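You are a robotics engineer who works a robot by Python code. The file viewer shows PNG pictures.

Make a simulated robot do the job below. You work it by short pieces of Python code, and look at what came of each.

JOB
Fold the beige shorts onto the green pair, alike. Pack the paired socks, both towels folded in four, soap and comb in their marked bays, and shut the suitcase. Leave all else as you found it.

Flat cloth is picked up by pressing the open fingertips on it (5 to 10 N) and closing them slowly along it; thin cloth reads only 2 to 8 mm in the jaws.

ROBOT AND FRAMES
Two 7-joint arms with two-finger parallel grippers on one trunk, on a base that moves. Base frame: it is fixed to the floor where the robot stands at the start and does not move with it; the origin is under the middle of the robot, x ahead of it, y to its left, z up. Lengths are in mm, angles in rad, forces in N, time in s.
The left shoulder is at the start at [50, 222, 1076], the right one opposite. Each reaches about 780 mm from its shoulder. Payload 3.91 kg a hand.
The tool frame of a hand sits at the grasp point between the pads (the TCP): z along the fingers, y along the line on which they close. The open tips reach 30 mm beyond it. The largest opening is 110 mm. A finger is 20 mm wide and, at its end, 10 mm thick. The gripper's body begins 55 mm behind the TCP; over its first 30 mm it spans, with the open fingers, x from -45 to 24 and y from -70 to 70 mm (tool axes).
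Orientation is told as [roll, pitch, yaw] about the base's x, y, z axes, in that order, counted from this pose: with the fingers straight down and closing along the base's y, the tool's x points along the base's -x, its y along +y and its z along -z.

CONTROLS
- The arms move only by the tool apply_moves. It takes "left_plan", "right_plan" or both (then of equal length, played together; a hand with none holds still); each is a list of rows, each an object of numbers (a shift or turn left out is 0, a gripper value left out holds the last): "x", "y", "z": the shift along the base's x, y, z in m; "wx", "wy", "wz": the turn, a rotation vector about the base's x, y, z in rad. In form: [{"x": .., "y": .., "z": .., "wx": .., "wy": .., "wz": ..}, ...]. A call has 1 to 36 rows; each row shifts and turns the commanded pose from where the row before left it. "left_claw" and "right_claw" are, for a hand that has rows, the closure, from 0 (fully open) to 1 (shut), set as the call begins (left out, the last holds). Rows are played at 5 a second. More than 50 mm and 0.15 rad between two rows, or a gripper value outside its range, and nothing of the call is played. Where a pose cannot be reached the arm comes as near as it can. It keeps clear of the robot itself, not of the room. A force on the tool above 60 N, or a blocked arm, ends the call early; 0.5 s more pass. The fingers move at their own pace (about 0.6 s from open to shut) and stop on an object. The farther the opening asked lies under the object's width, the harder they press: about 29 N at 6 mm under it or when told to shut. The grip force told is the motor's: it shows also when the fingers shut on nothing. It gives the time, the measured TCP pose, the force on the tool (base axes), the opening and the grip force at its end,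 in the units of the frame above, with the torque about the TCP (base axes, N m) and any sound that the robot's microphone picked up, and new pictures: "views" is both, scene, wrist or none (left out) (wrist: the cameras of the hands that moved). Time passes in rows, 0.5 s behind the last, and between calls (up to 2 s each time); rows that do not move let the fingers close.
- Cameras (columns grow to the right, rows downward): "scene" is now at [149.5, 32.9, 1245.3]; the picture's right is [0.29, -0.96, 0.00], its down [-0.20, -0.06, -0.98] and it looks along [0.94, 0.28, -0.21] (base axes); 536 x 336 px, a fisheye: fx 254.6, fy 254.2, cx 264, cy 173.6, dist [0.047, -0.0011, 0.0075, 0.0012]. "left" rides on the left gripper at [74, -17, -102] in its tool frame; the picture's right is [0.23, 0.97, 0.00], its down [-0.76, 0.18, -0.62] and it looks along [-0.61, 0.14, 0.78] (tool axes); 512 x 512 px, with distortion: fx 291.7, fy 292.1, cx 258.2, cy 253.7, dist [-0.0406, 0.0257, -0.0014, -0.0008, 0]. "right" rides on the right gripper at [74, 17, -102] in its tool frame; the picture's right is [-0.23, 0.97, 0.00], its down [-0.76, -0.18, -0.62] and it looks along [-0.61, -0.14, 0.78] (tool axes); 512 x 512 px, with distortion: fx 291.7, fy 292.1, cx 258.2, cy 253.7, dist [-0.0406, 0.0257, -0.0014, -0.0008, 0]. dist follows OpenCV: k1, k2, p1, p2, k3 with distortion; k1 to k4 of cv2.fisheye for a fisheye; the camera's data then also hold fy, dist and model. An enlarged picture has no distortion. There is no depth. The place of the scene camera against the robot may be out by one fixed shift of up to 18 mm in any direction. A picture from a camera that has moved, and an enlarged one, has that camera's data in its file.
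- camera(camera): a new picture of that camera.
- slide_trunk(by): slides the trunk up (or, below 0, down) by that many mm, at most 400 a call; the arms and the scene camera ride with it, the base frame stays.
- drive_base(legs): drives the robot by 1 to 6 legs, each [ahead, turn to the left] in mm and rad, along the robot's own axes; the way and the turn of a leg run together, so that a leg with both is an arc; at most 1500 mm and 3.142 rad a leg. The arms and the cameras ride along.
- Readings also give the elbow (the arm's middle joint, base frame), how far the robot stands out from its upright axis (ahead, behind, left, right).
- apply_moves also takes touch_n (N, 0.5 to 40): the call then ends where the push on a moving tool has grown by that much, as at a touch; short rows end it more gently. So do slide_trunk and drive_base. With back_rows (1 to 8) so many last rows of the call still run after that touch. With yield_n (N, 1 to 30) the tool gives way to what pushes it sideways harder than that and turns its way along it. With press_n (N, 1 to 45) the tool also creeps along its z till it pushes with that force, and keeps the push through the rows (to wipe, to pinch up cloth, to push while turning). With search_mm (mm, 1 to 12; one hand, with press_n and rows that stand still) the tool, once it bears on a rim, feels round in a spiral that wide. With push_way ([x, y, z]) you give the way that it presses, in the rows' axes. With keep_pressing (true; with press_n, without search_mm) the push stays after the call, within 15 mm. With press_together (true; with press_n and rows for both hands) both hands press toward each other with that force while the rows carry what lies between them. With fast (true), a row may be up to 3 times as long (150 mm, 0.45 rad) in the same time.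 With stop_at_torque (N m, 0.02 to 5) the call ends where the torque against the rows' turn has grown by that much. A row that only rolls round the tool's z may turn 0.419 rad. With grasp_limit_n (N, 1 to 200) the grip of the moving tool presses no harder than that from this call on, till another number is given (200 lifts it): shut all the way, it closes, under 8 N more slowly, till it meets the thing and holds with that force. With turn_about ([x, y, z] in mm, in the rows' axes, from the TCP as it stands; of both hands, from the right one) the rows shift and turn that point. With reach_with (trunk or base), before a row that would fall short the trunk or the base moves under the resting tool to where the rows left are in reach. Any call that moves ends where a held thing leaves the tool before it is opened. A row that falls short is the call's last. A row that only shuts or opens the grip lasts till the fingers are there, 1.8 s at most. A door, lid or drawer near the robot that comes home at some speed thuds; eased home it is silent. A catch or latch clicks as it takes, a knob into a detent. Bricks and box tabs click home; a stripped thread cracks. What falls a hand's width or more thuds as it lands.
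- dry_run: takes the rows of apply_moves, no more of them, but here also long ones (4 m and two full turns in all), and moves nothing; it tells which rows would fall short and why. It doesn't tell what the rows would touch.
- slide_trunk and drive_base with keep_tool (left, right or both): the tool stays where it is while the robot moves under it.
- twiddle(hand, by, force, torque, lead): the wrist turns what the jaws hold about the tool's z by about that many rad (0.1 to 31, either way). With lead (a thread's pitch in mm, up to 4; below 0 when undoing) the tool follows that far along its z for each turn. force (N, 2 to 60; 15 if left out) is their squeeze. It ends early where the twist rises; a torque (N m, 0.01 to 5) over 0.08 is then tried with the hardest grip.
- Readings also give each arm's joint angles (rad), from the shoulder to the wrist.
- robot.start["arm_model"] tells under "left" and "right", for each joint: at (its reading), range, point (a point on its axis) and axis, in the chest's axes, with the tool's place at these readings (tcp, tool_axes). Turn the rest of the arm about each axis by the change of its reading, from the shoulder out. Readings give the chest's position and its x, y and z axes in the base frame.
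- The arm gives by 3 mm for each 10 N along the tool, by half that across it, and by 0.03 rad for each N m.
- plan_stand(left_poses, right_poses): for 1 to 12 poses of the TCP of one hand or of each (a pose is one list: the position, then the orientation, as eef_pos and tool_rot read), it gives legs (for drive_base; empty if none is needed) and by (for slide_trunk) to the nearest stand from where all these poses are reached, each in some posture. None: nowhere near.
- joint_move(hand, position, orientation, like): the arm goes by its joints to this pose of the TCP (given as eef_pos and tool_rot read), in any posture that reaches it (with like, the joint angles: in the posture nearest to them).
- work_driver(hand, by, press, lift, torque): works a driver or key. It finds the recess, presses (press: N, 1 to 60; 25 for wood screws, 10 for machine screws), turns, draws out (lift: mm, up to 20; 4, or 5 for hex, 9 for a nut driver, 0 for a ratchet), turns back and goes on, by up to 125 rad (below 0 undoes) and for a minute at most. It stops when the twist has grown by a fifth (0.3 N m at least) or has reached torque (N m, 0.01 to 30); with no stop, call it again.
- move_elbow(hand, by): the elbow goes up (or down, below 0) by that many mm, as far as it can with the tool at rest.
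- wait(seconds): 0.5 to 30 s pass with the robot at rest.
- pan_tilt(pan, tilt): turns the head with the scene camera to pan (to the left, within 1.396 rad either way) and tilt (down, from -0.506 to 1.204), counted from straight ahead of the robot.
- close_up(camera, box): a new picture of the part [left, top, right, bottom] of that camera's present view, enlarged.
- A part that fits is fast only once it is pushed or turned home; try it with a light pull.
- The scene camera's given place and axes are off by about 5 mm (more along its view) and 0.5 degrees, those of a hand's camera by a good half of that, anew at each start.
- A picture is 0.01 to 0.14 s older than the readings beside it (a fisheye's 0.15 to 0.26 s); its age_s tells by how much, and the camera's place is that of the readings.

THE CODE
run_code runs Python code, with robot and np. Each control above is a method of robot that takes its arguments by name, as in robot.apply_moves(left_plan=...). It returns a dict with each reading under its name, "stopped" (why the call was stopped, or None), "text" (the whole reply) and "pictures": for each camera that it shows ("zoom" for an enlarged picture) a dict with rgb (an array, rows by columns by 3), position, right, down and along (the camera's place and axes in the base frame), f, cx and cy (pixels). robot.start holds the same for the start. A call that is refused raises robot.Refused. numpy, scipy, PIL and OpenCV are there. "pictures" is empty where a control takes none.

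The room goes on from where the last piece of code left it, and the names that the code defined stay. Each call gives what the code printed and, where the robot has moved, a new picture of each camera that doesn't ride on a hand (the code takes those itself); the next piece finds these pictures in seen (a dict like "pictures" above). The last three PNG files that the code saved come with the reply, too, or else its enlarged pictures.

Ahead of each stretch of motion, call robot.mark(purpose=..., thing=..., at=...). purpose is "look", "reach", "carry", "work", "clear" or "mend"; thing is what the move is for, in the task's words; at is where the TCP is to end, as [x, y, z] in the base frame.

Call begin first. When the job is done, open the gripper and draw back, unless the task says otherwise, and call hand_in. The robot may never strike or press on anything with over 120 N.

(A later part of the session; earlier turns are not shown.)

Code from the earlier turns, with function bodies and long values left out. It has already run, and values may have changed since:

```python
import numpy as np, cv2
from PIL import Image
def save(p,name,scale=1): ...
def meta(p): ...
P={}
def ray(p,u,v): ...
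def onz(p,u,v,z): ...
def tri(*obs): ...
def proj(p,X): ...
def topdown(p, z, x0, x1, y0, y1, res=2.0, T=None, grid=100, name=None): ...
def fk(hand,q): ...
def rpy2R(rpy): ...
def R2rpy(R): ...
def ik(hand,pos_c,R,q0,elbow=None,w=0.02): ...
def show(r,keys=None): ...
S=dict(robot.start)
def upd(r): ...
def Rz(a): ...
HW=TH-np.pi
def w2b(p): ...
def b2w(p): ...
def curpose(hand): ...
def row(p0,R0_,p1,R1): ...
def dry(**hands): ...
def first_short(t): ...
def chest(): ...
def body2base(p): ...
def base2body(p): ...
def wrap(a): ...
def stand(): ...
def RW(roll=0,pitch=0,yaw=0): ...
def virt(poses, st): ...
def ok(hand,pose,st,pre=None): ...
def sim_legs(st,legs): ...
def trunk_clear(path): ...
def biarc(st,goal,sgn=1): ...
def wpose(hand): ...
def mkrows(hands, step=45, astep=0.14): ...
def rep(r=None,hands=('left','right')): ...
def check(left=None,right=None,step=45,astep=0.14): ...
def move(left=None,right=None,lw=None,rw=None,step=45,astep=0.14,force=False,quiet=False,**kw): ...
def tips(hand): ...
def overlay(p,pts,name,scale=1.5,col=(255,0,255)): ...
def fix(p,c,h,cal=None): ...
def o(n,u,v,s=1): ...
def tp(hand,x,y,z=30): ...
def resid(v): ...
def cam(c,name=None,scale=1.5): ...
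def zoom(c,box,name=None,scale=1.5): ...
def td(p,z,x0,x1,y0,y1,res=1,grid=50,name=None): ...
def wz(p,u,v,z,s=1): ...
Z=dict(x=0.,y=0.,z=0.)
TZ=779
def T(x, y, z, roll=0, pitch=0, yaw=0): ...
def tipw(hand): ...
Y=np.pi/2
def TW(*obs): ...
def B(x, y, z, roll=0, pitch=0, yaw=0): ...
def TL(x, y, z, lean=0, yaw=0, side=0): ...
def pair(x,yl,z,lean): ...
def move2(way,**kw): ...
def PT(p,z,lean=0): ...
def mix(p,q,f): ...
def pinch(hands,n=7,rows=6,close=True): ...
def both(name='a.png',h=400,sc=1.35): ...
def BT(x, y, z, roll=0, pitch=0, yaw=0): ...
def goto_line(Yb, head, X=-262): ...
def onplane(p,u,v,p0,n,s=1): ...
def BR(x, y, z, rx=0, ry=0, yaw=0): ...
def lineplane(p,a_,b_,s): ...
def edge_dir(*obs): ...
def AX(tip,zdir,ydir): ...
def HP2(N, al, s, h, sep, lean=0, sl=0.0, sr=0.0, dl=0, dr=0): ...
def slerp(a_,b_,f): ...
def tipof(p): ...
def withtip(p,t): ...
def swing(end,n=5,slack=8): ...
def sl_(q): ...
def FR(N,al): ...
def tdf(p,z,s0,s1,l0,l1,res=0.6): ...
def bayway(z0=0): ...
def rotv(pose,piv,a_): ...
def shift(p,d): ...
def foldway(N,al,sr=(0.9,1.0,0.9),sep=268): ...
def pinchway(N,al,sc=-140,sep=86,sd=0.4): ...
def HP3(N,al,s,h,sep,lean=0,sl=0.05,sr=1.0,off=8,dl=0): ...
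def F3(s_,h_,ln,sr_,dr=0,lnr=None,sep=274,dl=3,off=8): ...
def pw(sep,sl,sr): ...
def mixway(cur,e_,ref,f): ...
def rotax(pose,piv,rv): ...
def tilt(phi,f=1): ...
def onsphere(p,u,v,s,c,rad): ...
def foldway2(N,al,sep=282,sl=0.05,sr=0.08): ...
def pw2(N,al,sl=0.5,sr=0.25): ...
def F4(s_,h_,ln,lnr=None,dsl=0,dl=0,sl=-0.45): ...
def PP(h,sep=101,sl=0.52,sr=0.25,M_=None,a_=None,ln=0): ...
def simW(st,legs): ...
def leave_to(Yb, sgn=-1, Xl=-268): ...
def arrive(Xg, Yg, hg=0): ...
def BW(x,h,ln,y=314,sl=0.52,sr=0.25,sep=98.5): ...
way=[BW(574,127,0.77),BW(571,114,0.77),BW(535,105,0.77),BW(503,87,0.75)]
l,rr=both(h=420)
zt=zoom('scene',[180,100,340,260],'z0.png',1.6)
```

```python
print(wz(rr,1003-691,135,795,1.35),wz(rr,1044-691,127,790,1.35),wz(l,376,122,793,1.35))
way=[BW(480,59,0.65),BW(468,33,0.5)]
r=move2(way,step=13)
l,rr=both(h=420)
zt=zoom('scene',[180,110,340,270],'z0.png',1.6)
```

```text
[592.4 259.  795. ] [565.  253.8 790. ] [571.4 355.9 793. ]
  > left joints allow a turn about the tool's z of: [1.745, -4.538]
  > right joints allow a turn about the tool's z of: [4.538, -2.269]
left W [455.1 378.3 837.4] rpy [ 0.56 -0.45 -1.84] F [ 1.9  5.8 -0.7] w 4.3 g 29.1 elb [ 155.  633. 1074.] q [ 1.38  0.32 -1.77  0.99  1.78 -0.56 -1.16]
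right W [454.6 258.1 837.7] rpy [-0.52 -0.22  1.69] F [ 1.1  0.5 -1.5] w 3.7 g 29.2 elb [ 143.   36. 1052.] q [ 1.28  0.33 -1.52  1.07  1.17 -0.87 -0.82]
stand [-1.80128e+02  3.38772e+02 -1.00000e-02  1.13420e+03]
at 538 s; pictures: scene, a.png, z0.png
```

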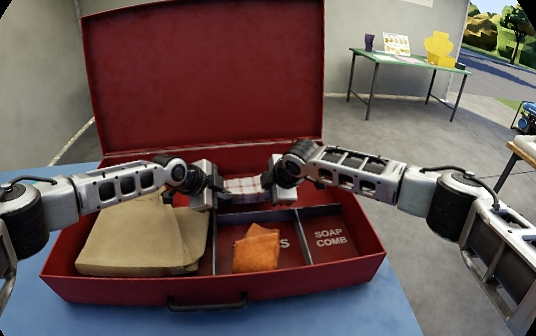

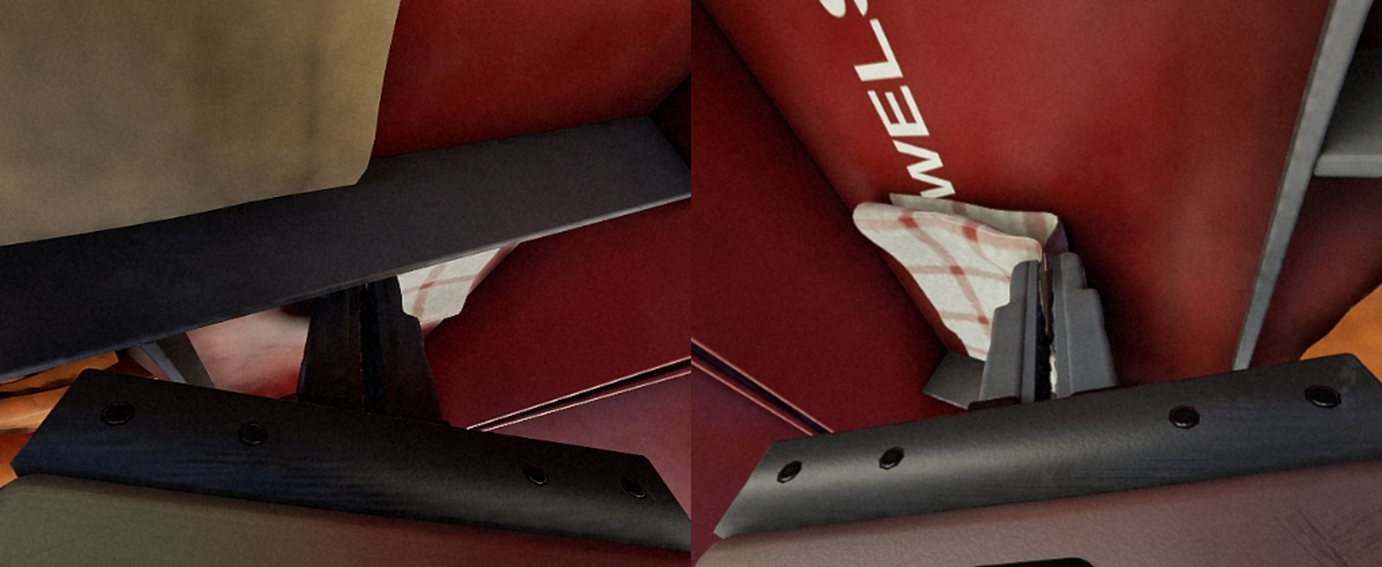

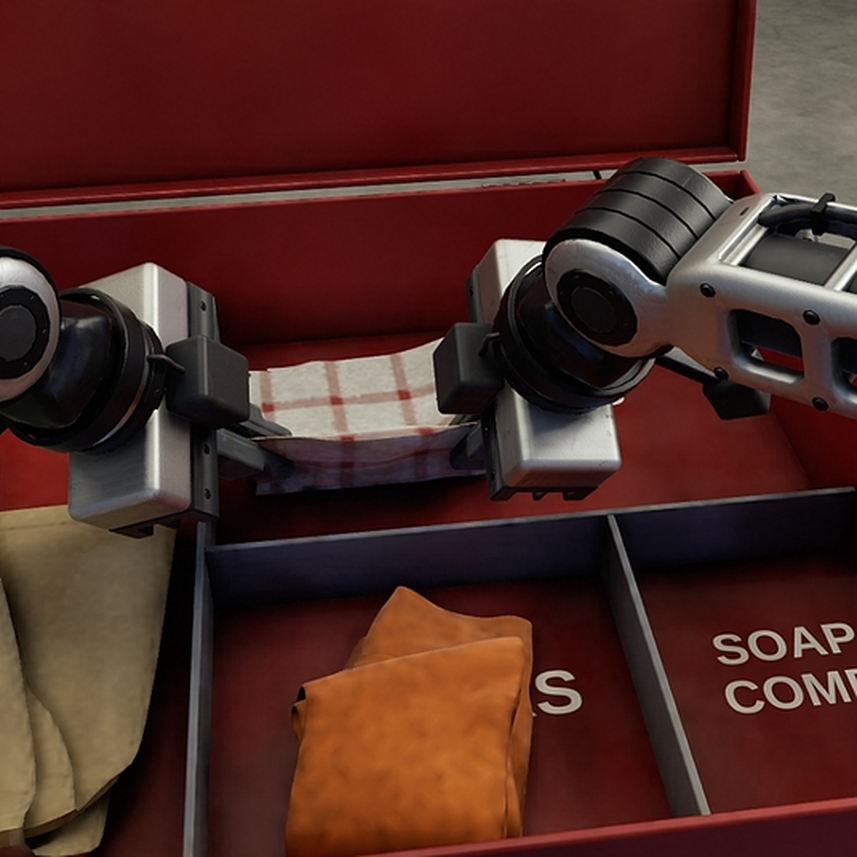

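```python
L0,R0_=wpose('left'),wpose('right'); zL=Rz(-HW)@L0[1][:,2]; zR=Rz(-HW)@R0_[1][:,2]
r=move([shift(L0,np.array([0,0,4.]))],[shift(R0_,np.array([0,0,4.]))],lw=22,rw=22,step=1.4,quiet=True)
robot.mark(purpose='clear',thing='checked towel in the TOWELS bay',at=w2b([380,420,990]).tolist())
E=HP2((0,314),0,400,175,190,0.35,0.4,0.2)
r=move([shift(L0,-58*zL+[-6,0,4]),E[0]],[shift(R0_,-58*zR+[-6,0,4]),E[1]],step=[14,35])
l,rr=both(h=420)
zt=zoom('scene',[190,120,350,280],'z0.png',1.6)
```

```text
> left joints allow a turn about the tool's z of: [2.094, -4.189]
  > right joints allow a turn about the tool's z of: [4.538, -2.269]
left W [390.5 421.2 980.3] rpy [ 0.38 -0.37 -1.72] F [1.7 4.2 0.7] w 22.3 g 0.0 elb [ 131.  701. 1181.] q [ 1.77  0.56 -1.84  1.46  1.76 -0.9  -0.78]
right W [390.1 212.4 981.4] rpy [-0.36 -0.19  1.64] F [ 2.5  1.  -3.2] w 21.7 g 0.1 elb [ 126.  -32. 1128.] q [ 1.54  0.58 -1.45  1.46  1.4  -1.29 -0.73]
stand [-1.80128e+02  3.38772e+02 -1.00000e-02  1.13490e+03]
at 542 s; pictures: scene, a.png, z0.png
```

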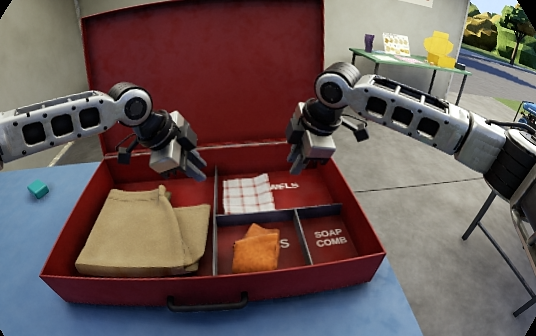

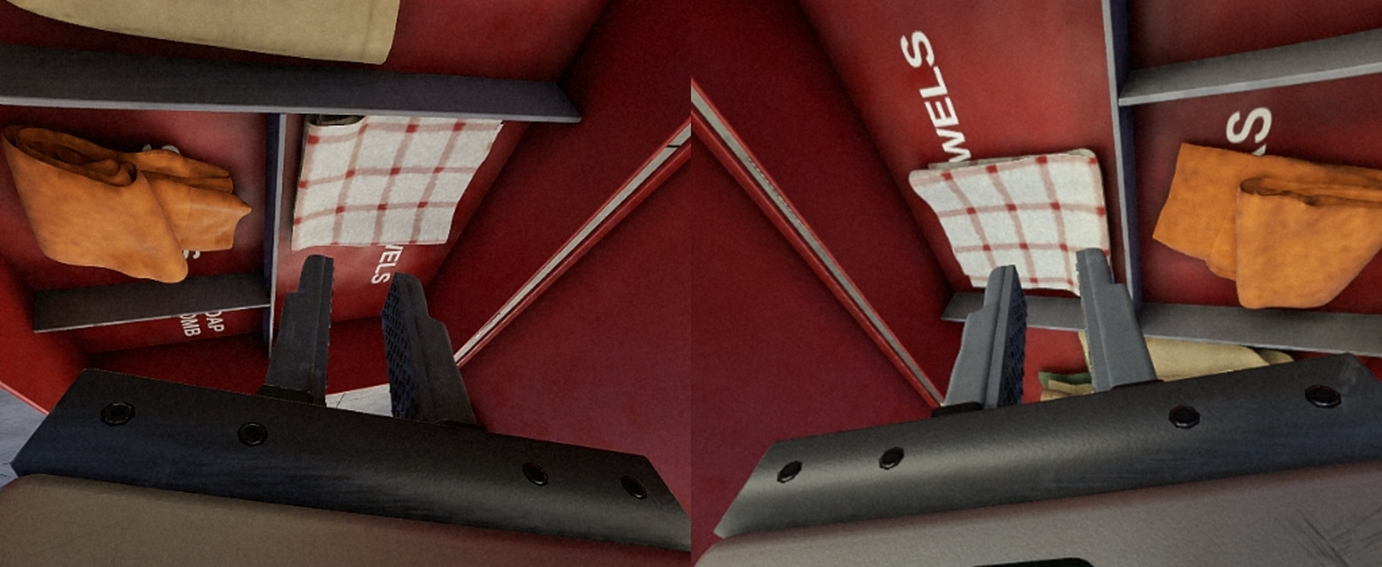

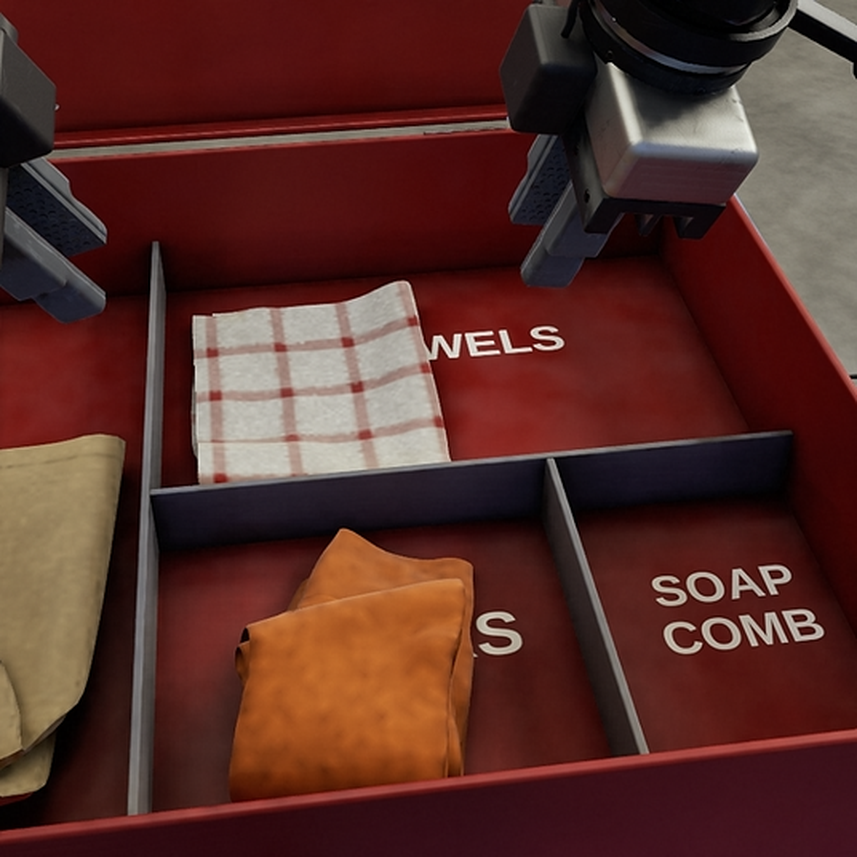

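```python
Image.fromarray(td(zt,795,370,620,60,420,0.5)).save('t0.png')
def rs(p,s): im=Image.fromarray(p['rgb']); return im.resize((int(im.width*s),int(im.height*s)),Image.LANCZOS)
def montage(ims,name):
    W_=sum(i.width for i in ims); H_=max(i.height for i in ims); o_=Image.new('RGB',(W_,H_)); x_=0
    for i in ims: o_.paste(i,(x_,0)); x_+=i.width
    o_.save(name)
montage([rs(P['ly'],1.5),rs(P['ry'],1.5)],'m1.png'); montage([rs(P['zy1'],1.6),rs(P['zy2'],1.6)],'m2.png')
print(TW((P['ly'],158,509,1.5),(P['ry'],577,349,1.5),(P['zy1'],494,587,1.6)))
for k in ['ly','ry','zy1','zy2']: print(k,np.round(b2w(np.array(P[k]['position']))))
```

```text
(array([ 512. , 1643.6,  795.9]), [2.3, 1.6, 1.2])
ly [ 189. 1547. 1215.]
ry [ 436. 1174. 1156.]
zy1 [-152. 1524. 1223.]
zy2 [-134. 1494. 1219.]
at 542 s; pictures: t0.png, m1.png, m2.png
```

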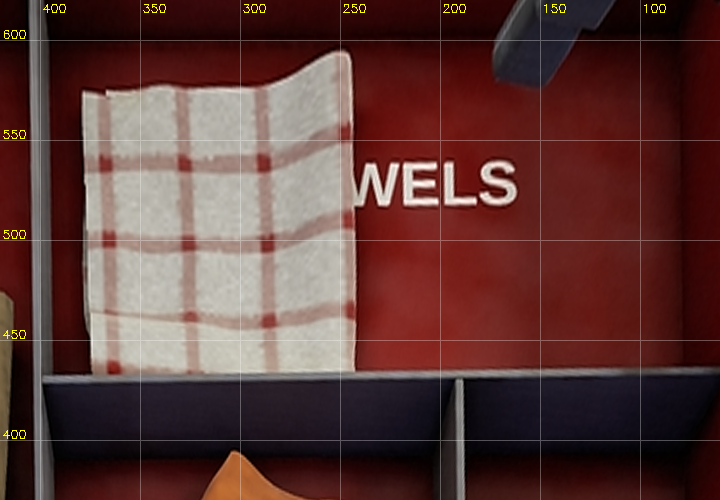

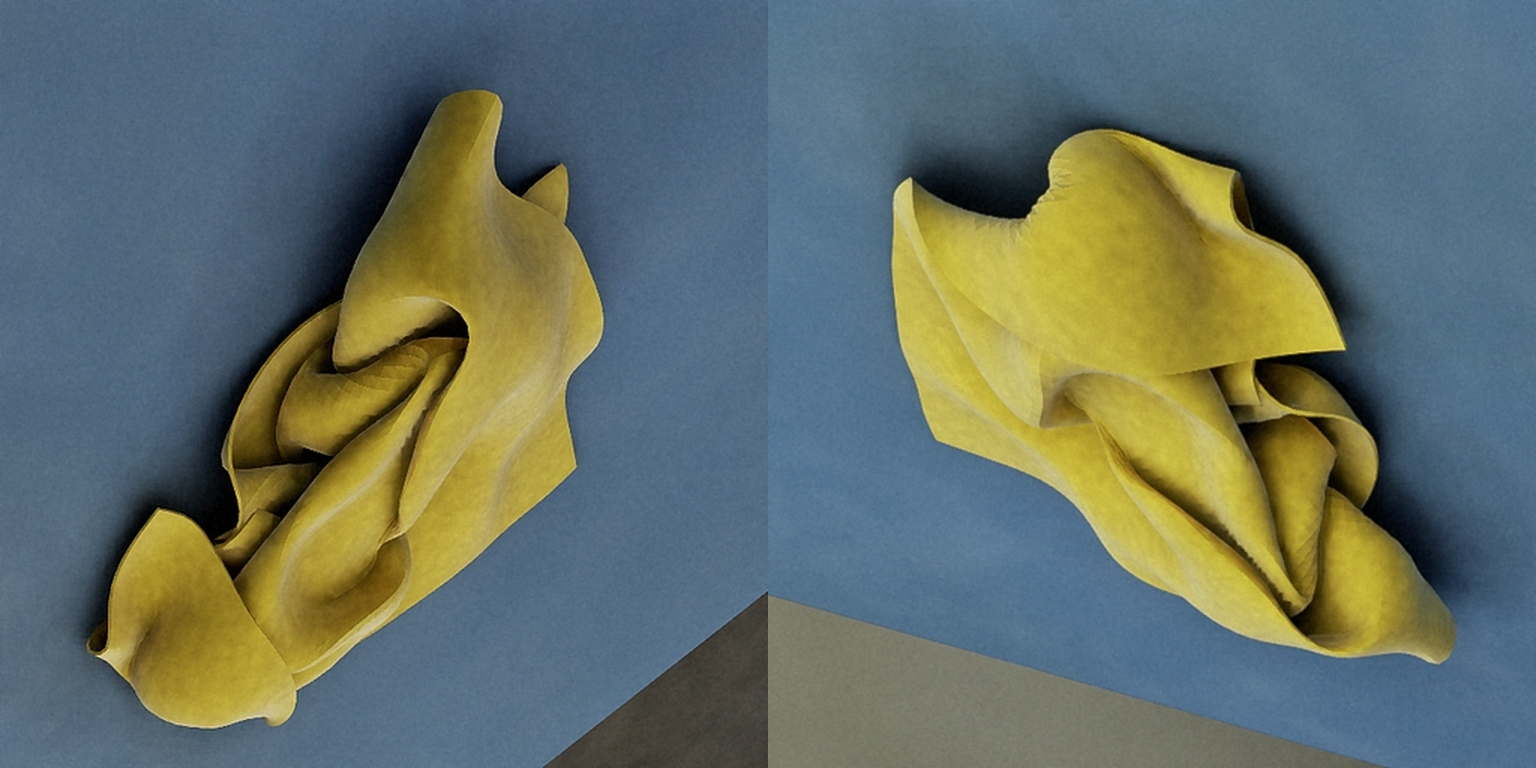

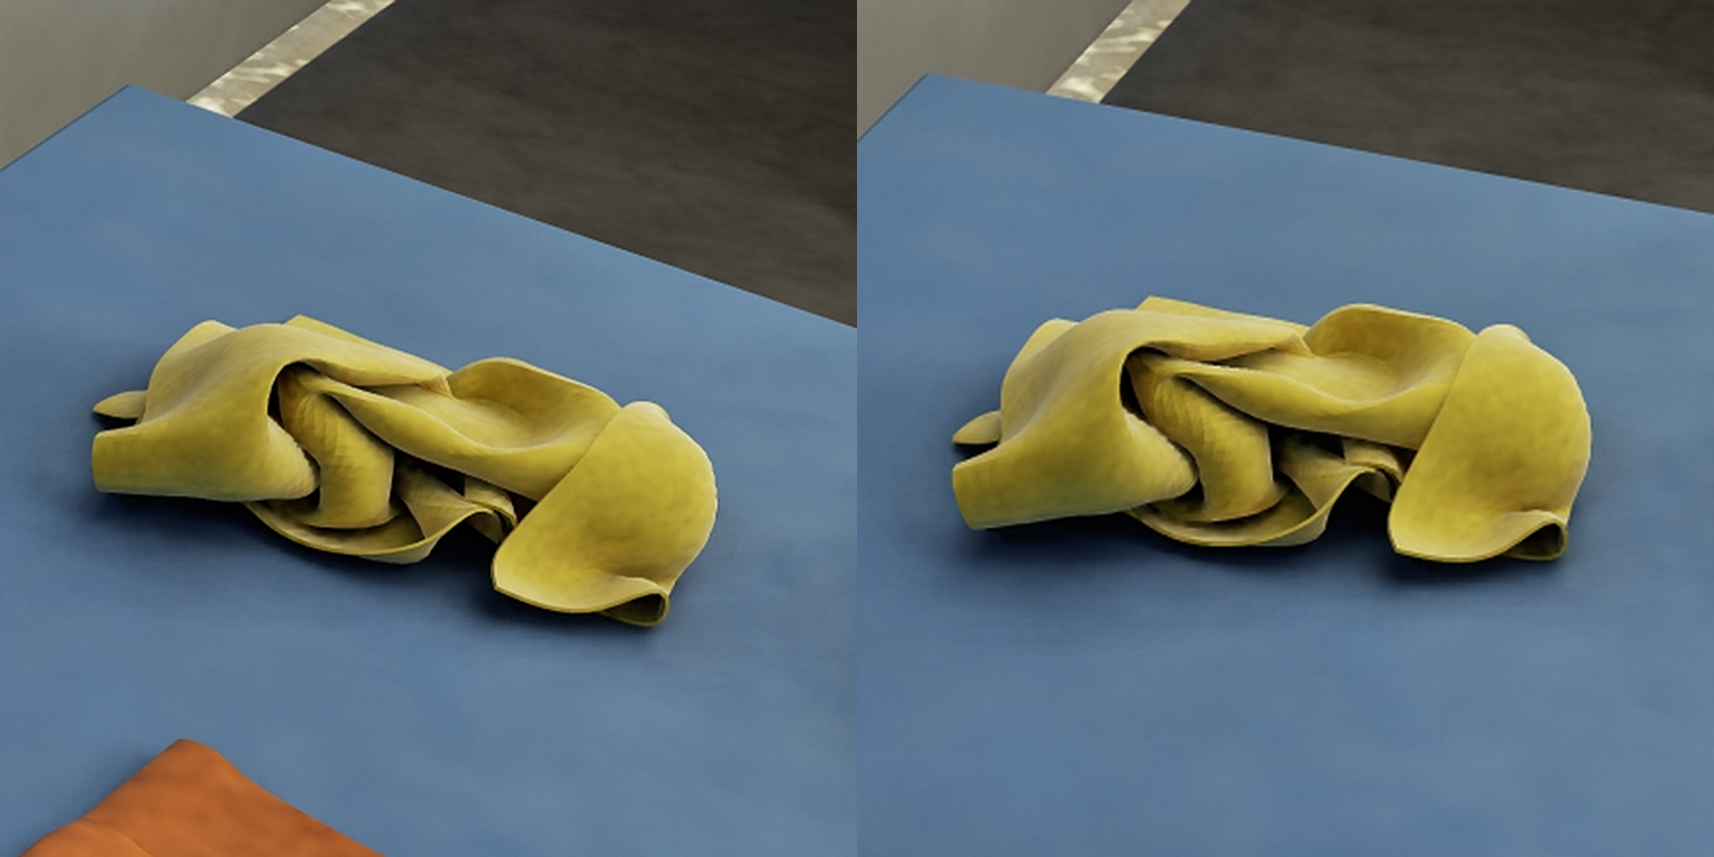

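```python
ly,ry,zy1,zy2=[P[k] for k in ['ly','ry','zy1','zy2']]
def curve(pA,ptsA,sA,pB,ptsB,sB,n=40):
    # match points of polyline A to polyline B by least ray distance
    B_=np.array(ptsB,float); tt=np.linspace(0,len(B_)-1,n*len(B_)); Bi=np.stack([np.interp(tt,range(len(B_)),B_[:,i]) for i in (0,1)],1); out=[]
    for a_ in ptsA:
        best=min((TW((pA,*a_,sA),(pB,*b_,sB)) for b_ in Bi),key=lambda t:t[1][0]); out.append(best)
    return out
for X_,e_ in curve(ly,[(158,509),(180,513),(198,524),(215,548),(240,590)],1.5,ry,[(577,349),(530,354),(485,360),(440,370),(400,375),(350,368)],1.5,12): print('edge1',X_-[0,0,TZ],e_)
for X_,e_ in curve(ry,[(577,349),(563,310),(545,275),(520,250),(485,232)],1.5,zy1,[(494,587),(520,600),(550,610),(585,611),(620,603),(650,592)],1.6,12): print('edge2',X_-[0,0,TZ],e_)
```

```text
edge1 [ 511.6 1642.3   17.8] [1.8, 1.8]
edge1 [ 516.4 1645.8   18.5] [0.1, 0.1]
edge1 [ 523.6 1648.    20.6] [0.1, 0.1]
edge1 [ 531.4 1647.1   26.1] [0.1, 0.1]
edge1 [ 542.6 1643.9   36.8] [0.1, 0.1]
edge2 [ 513.  1645.3   16.7] [0.4, 0.4]
edge2 [ 517.6 1637.9   12.6] [0.1, 0.1]
edge2 [ 522.2 1629.6   10.6] [0.0, 0.0]
edge2 [ 528.8 1626.4    8.5] [0.0, 0.0]
edge2 [ 5.3990e+02  1.6362e+03 -1.2000e+00] [0.0, 0.0]
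at 542 s; pictures: none, as the robot has not moved
```

```python
robot.mark(purpose='reach',thing='yellow towel, its free corner',at=w2b([510,1637,819]).tolist())
r=leave_to(1385,sgn=1); print(stand(),r['stopped'])
if not r['stopped']:
    r=upd(robot.drive_base(legs=arrive(-180,1413))); rep(r)
zy=zoom('scene',[100,140,220,240],'z.png',1.6)
```

```text
[[-95.48076871926226, 0.7], [0, 0.8807963267948966], [1077.425, 0]] (array([-268.321, 1385.   ,    1.571]), -25)
[-257.565 1373.4      1.565 1134.9  ] None
[[0, -0.6209126946894465], [90.40934336599982, -0.9440873053105534]] (array([-179.993, 1413.004,    0.   ]), -8)
left W [ 388.3 1505.8  980.5] rpy [ 0.38 -0.37 -1.69] F [0.4 4.2 0.1] w 22.3 g 0.1 elb [ 123. 1780. 1180.] q [ 1.76  0.56 -1.83  1.46  1.76 -0.91 -0.77]
right W [ 392.1 1298.2  980.9] rpy [-0.36 -0.19  1.66] F [ 3.3  0.6 -1.1] w 21.7 g 0.0 elb [ 134. 1048. 1128.] q [ 1.53  0.58 -1.44  1.46  1.4  -1.29 -0.73]
stand [-1.807680e+02  1.412158e+03  1.100000e-02  1.134900e+03]
at 556 s; pictures: scene, z.png
```

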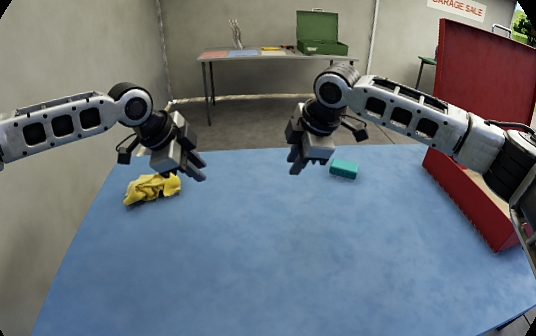

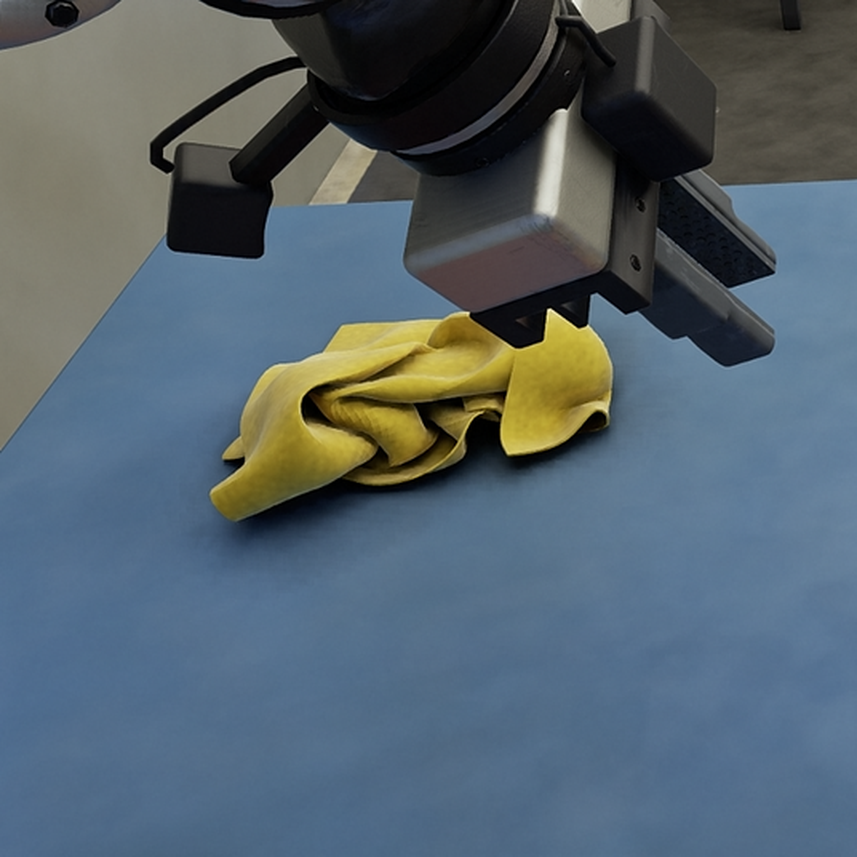

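```python
print(TW((zy,508,455,1.6),(ly,158,509,1.5),(ry,577,349,1.5)))
Lp=[TL(440,1600,110,0.7,-Y,-0.1),TL(488,1637,38,0.85,-Y,0)]
print(check(Lp+[TL(533,1637,20,0.85,-Y,0)],None))
r=move(Lp,None,lw=30,step=35)
zl=zoom('left',[160,80,420,340],'zl.png',1.7); rr=cam('right','r.png',1.3)
```

```text
(array([ 511.3, 1639.7,  798. ]), [2.8, 2.7, 2.2])
every row is in reach
  > left joints allow a turn about the tool's z of: [3.316, -4.887]
left W [ 464.6 1636.6  836.5] rpy [ 0.85  0.   -1.58] F [0.4 3.8 2.6] w 30.4 g 0.0 elb [ 121. 1788. 1106.] q [ 1.49  0.58 -2.06  1.32  0.59 -0.61 -0.09]
stand [-1.808460e+02  1.412276e+03  1.100000e-02  1.134800e+03]
at 558 s; pictures: scene, zl.png, r.png
```

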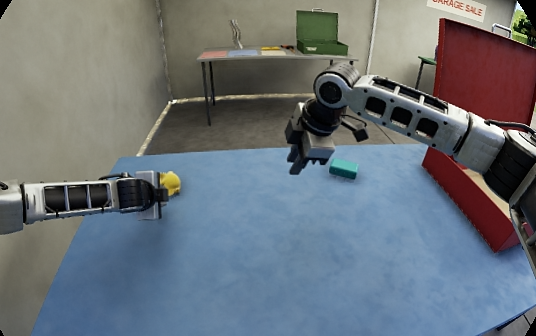

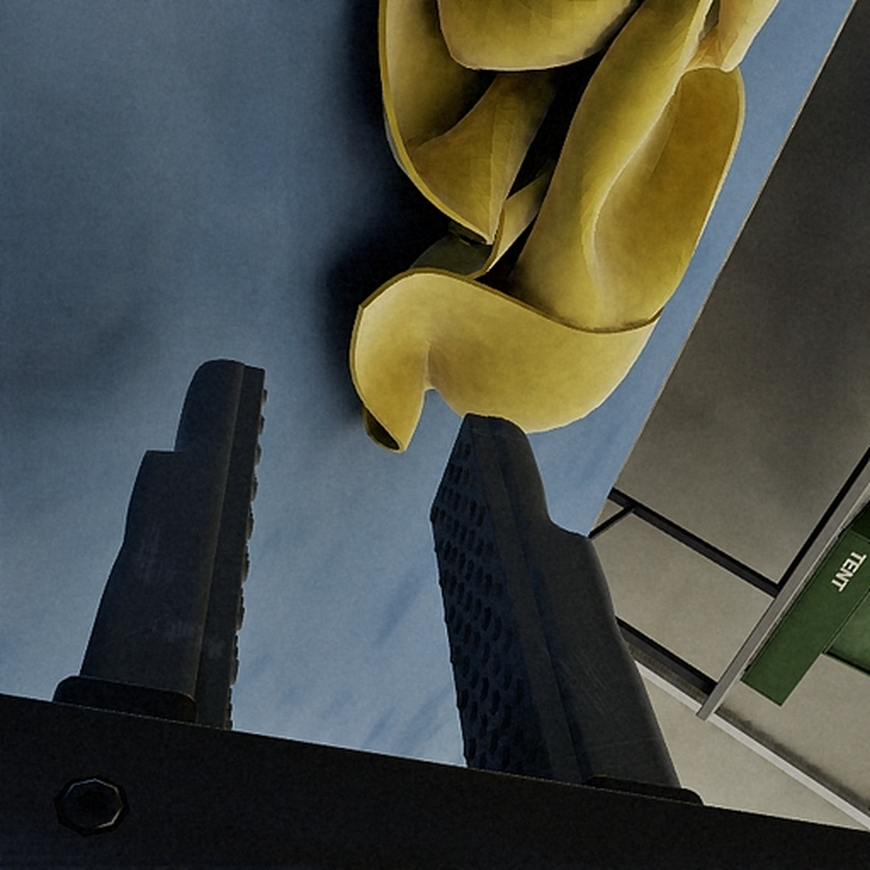

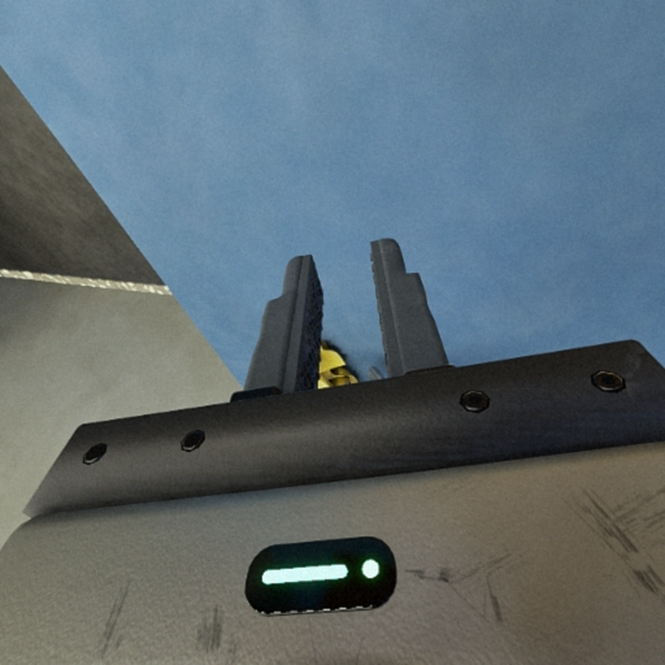

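```python
print(TW((zl,361,306,1.7),(ly,158,509,1.5),(ry,577,349,1.5)),TW((zl,361,306,1.7),(ry,577,349,1.5)))
for X_,e_ in curve(zl,[(361,306),(385,285),(415,270),(480,283),(530,308),(585,330)],1.7,ry,[(577,349),(530,354),(485,360),(440,370),(400,375),(350,368)],1.5,12): print('edge1',np.round(X_-[0,0,TZ],1),e_)
for X_,e_ in curve(zl,[(354,335),(352,370),(365,402)],1.7,ry,[(577,349),(563,310),(545,275),(520,250),(485,232)],1.5,12): print('edge2',np.round(X_-[0,0,TZ],1),e_)
print(tipw('left'))
```

```text
(array([ 513. , 1645.2,  793.1]), [1.8, 2.9, 2.4]) (array([ 512.8, 1647.4,  793.3]), [1.2, 1.2])
edge1 [ 512.8 1647.4   14.3] [1.2, 1.2]
edge1 [ 516.5 1650.6   14.4] [0.0, 0.0]
edge1 [ 522.4 1653.1   15.8] [0.2, 0.2]
edge1 [ 533.9 1652.1   23.3] [0.0, 0.0]
edge1 [ 541.7 1649.4   31.2] [0.1, 0.1]
edge1 [ 551.3 1646.8   39.5] [0.1, 0.1]
edge2 [ 523.1 1635.6    6.1] [0.0, 0.0]
edge2 [ 521.6 1630.2    9.7] [0.8, 0.8]
edge2 [ 520.7 1625.7   14.5] [0.2, 0.2]
[ 487.1 1636.5   37.7]
at 558 s; pictures: none, as the robot has not moved
```

```python
r=move([TL(504,1644,22,0.85,-Y,0),TL(532,1644,19.5,0.85,-Y,0)],None,step=[12,8],quiet=True); print(tipw('left'),S['left_ft_force'])
zl0=zoom('left',[160,110,400,350],'zl0.png',1.5)
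r=upd(robot.apply_moves(left_plan=[Z]*6,left_claw=1,grasp_limit_n=60)); rep(r,['left'])
zl=zoom('left',[160,110,400,350],'zl.png',1.5)
```

```text
[ 533.1 1644.6   20.3] [0.5, -4.0, 0.4]
  > left joints allow a turn about the tool's z of: [3.142, -5.061]
left W [ 510.4 1644.7  818.6] rpy [ 0.85  0.   -1.57] F [0.7 4.3 0.2] w 1.6 g 29.0 elb [ 141. 1744. 1092.] q [ 1.46  0.42 -2.13  0.98  0.8  -0.43 -0.22]
stand [-1.807280e+02  1.412354e+03  1.100000e-02  1.134600e+03]
at 561 s; pictures: scene, zl0.png, zl.png
```

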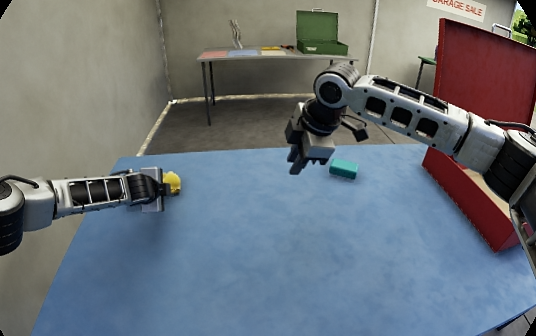

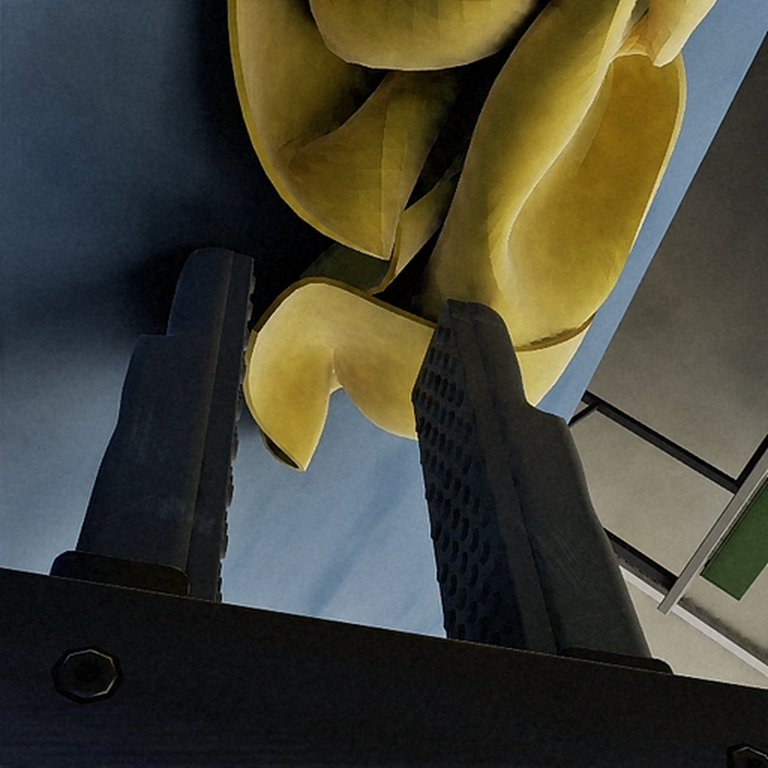

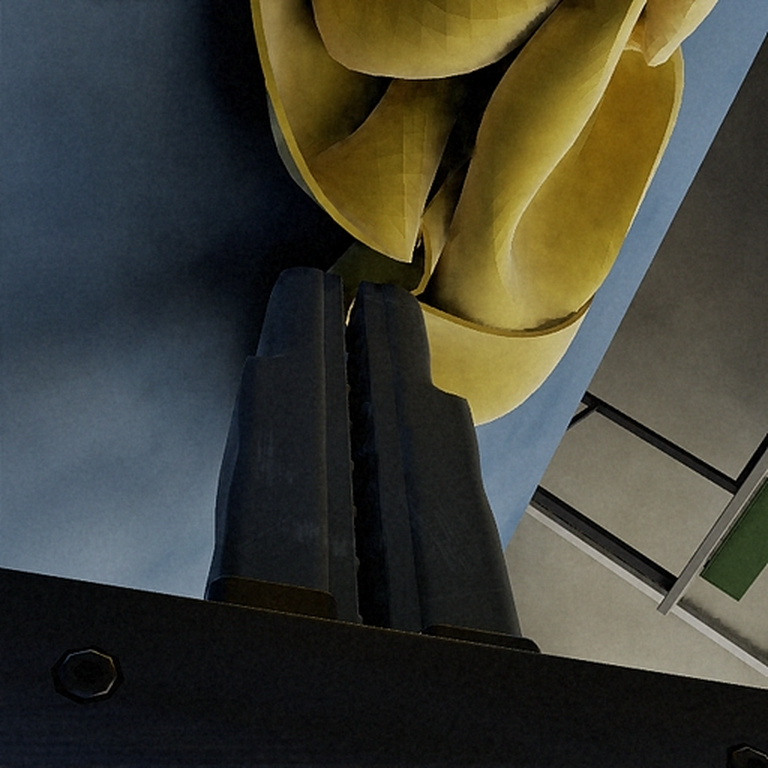

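```python
robot.mark(purpose='work',thing='yellow towel, lifting it by a corner',at=w2b([250,1430,1280]).tolist())
r=move([TL(530,1642,70,0.8,-Y,0),TL(495,1625,160,0.6,-Y,0)],None,step=22)
zy=zoom('scene',[120,110,240,230],'z.png',1.6); l,rr=both()
```

```text
> left joints allow a turn about the tool's z of: [2.094, -3.84]
left W [ 478.1 1624.4  964.4] rpy [ 0.59 -0.   -1.57] F [0.5 5.1 1. ] w 1.6 g 29.2 elb [ 129. 1766. 1192.] q [ 1.82  0.5  -2.08  1.21  1.49 -0.83 -0.77]
stand [-1.806300e+02  1.412335e+03  1.100000e-02  1.135300e+03]
at 564 s; pictures: scene, z.png, a.png
```

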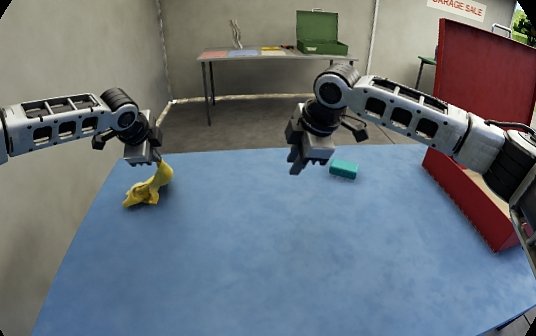

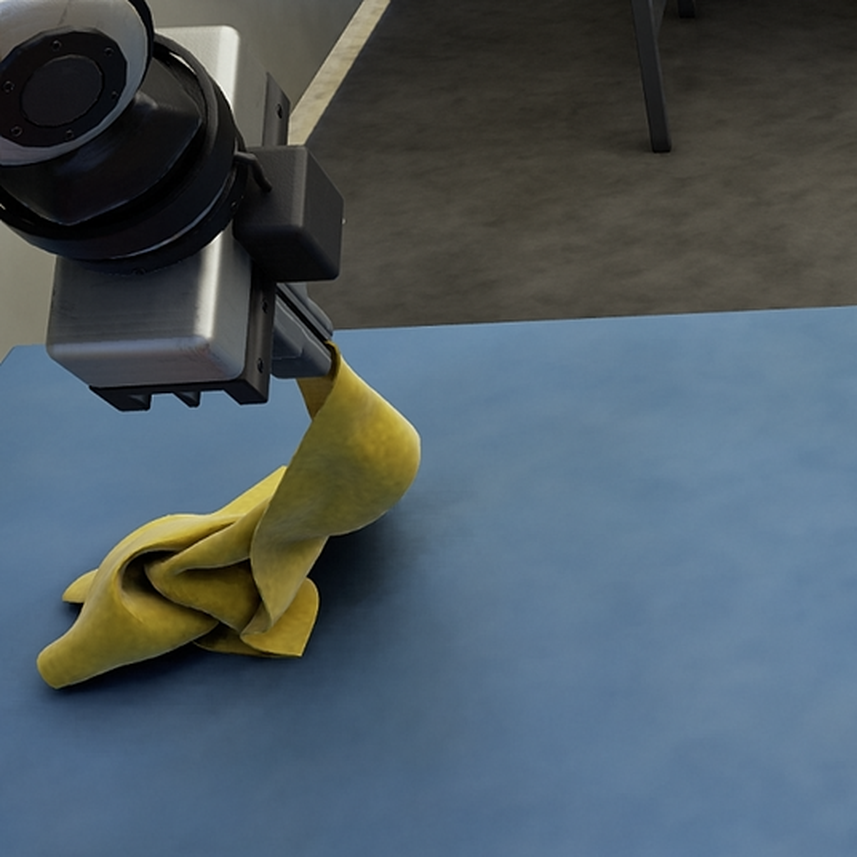

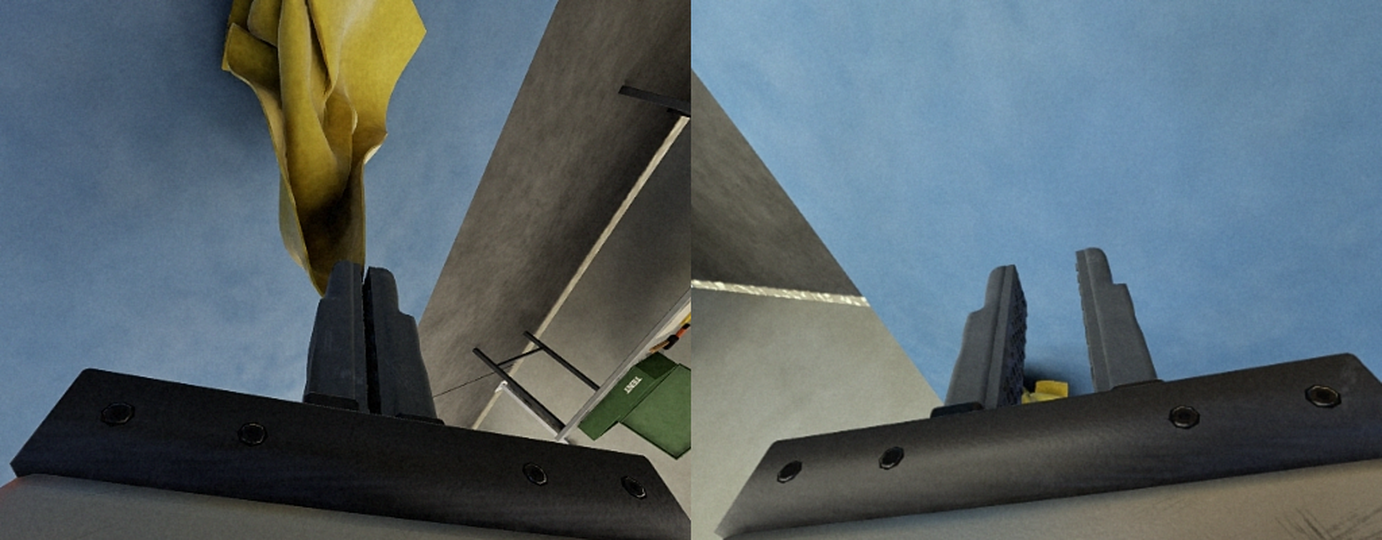

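```python
Lp=[TL(440,1600,280,0.4,-Y,0),TL(340,1510,360,0.22,-Y+0.1,0),TL(258,1425,378,0.1,-Y+0.2,0)]
Rp=[slerp(wpose('right'),TL(240,1170,150,0,Y,0.8),f) for f in (0.35,0.7,1)]
r=move(Lp,Rp,rw=30,step=32,quiet=True)
r=upd(robot.slide_trunk(by=100)); rep(r)
zt=zoom('scene',[130,70,380,320],'z0.png',1.7); l,rr=both()
```

```text
left W [ 255.2 1425.2 1285.2] rpy [ 0.11 -0.01 -1.37] F [ 0.   4.8 -1. ] w 1.6 g 28.6 elb [  90. 1670. 1429.] q [ 2.3   0.17 -1.8   1.32  2.19 -1.64 -0.29]
right W [ 239.8 1148.8 1049. ] rpy [-0.   -0.8   1.57] F [ 2.1 -0.7 -1.8] w 29.8 g 0.0 elb [ -31.  911. 1199.] q [ 1.15  1.29 -1.24  1.73  2.21 -1.23 -1.3 ]
stand [-1.804540e+02  1.412197e+03  1.100000e-02  1.234300e+03]
at 570 s; pictures: scene, z0.png, a.png
```

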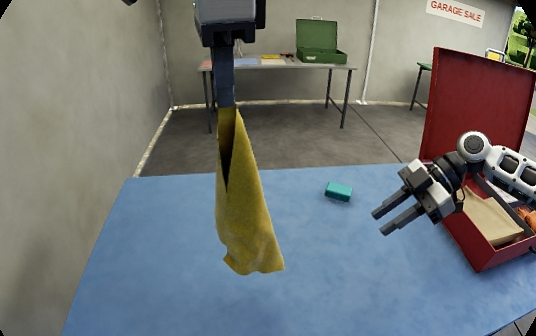

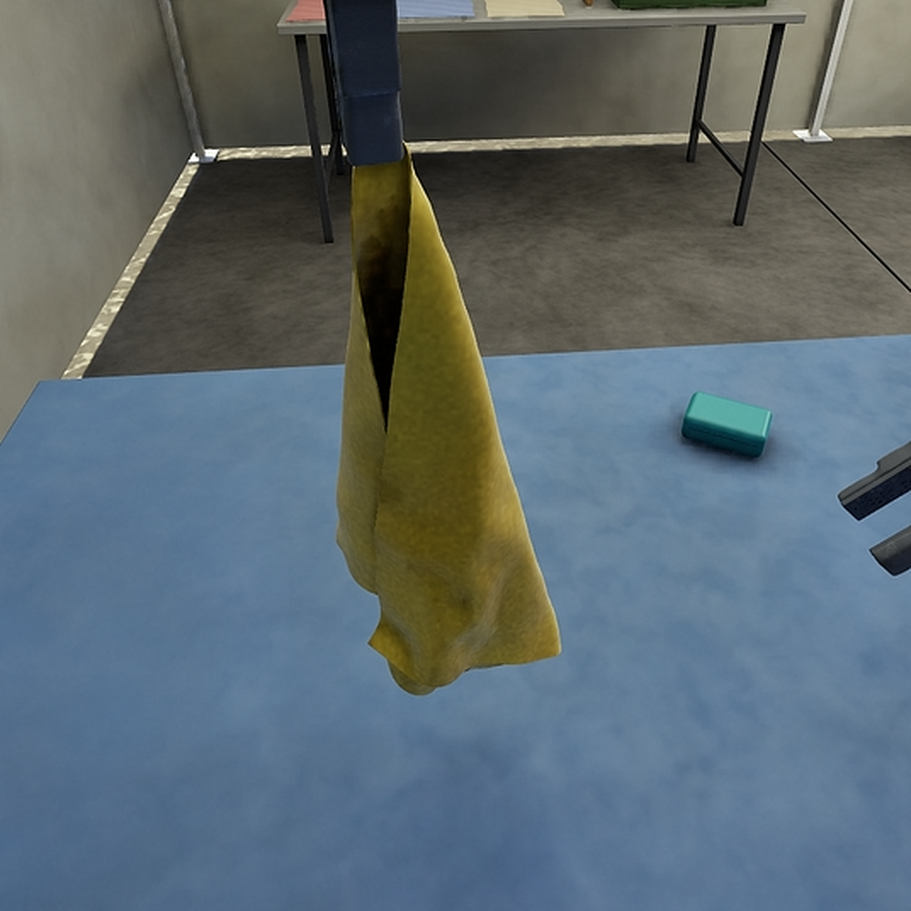

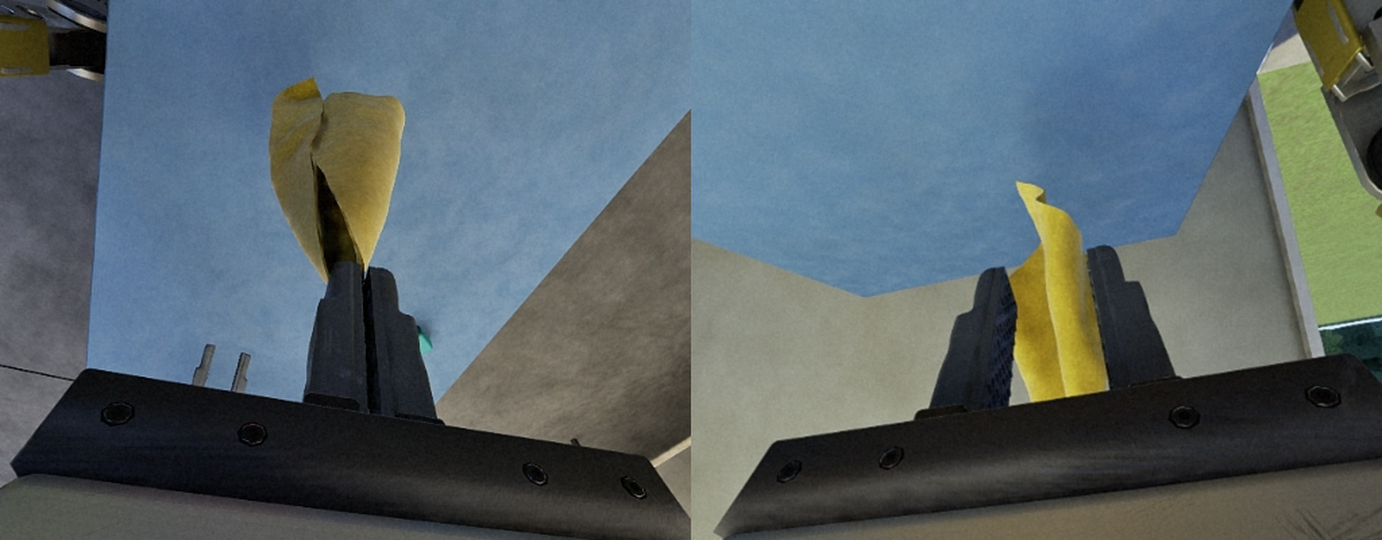

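```python
zk=zoom('scene',[200,205,300,305],'z.png',1.6); zl=zoom('left',[175,35,325,185],'zl.png',1.7); zr=zoom('right',[190,115,350,305],'zr.png',1.5)
print(TW((zt,369,644,1.7),(l,314,78,1.35)),'lowest',TW((rr,1016-691,181,1.35),(zt,420,690,1.7)))
```

```text
(array([ 237.3, 1453.2,  966.8]), [2.6, 2.6]) lowest (array([ 283.1, 1427.7,  841.5]), [1.7, 1.7])
at 573 s; pictures: z.png, zl.png, zr.png
```

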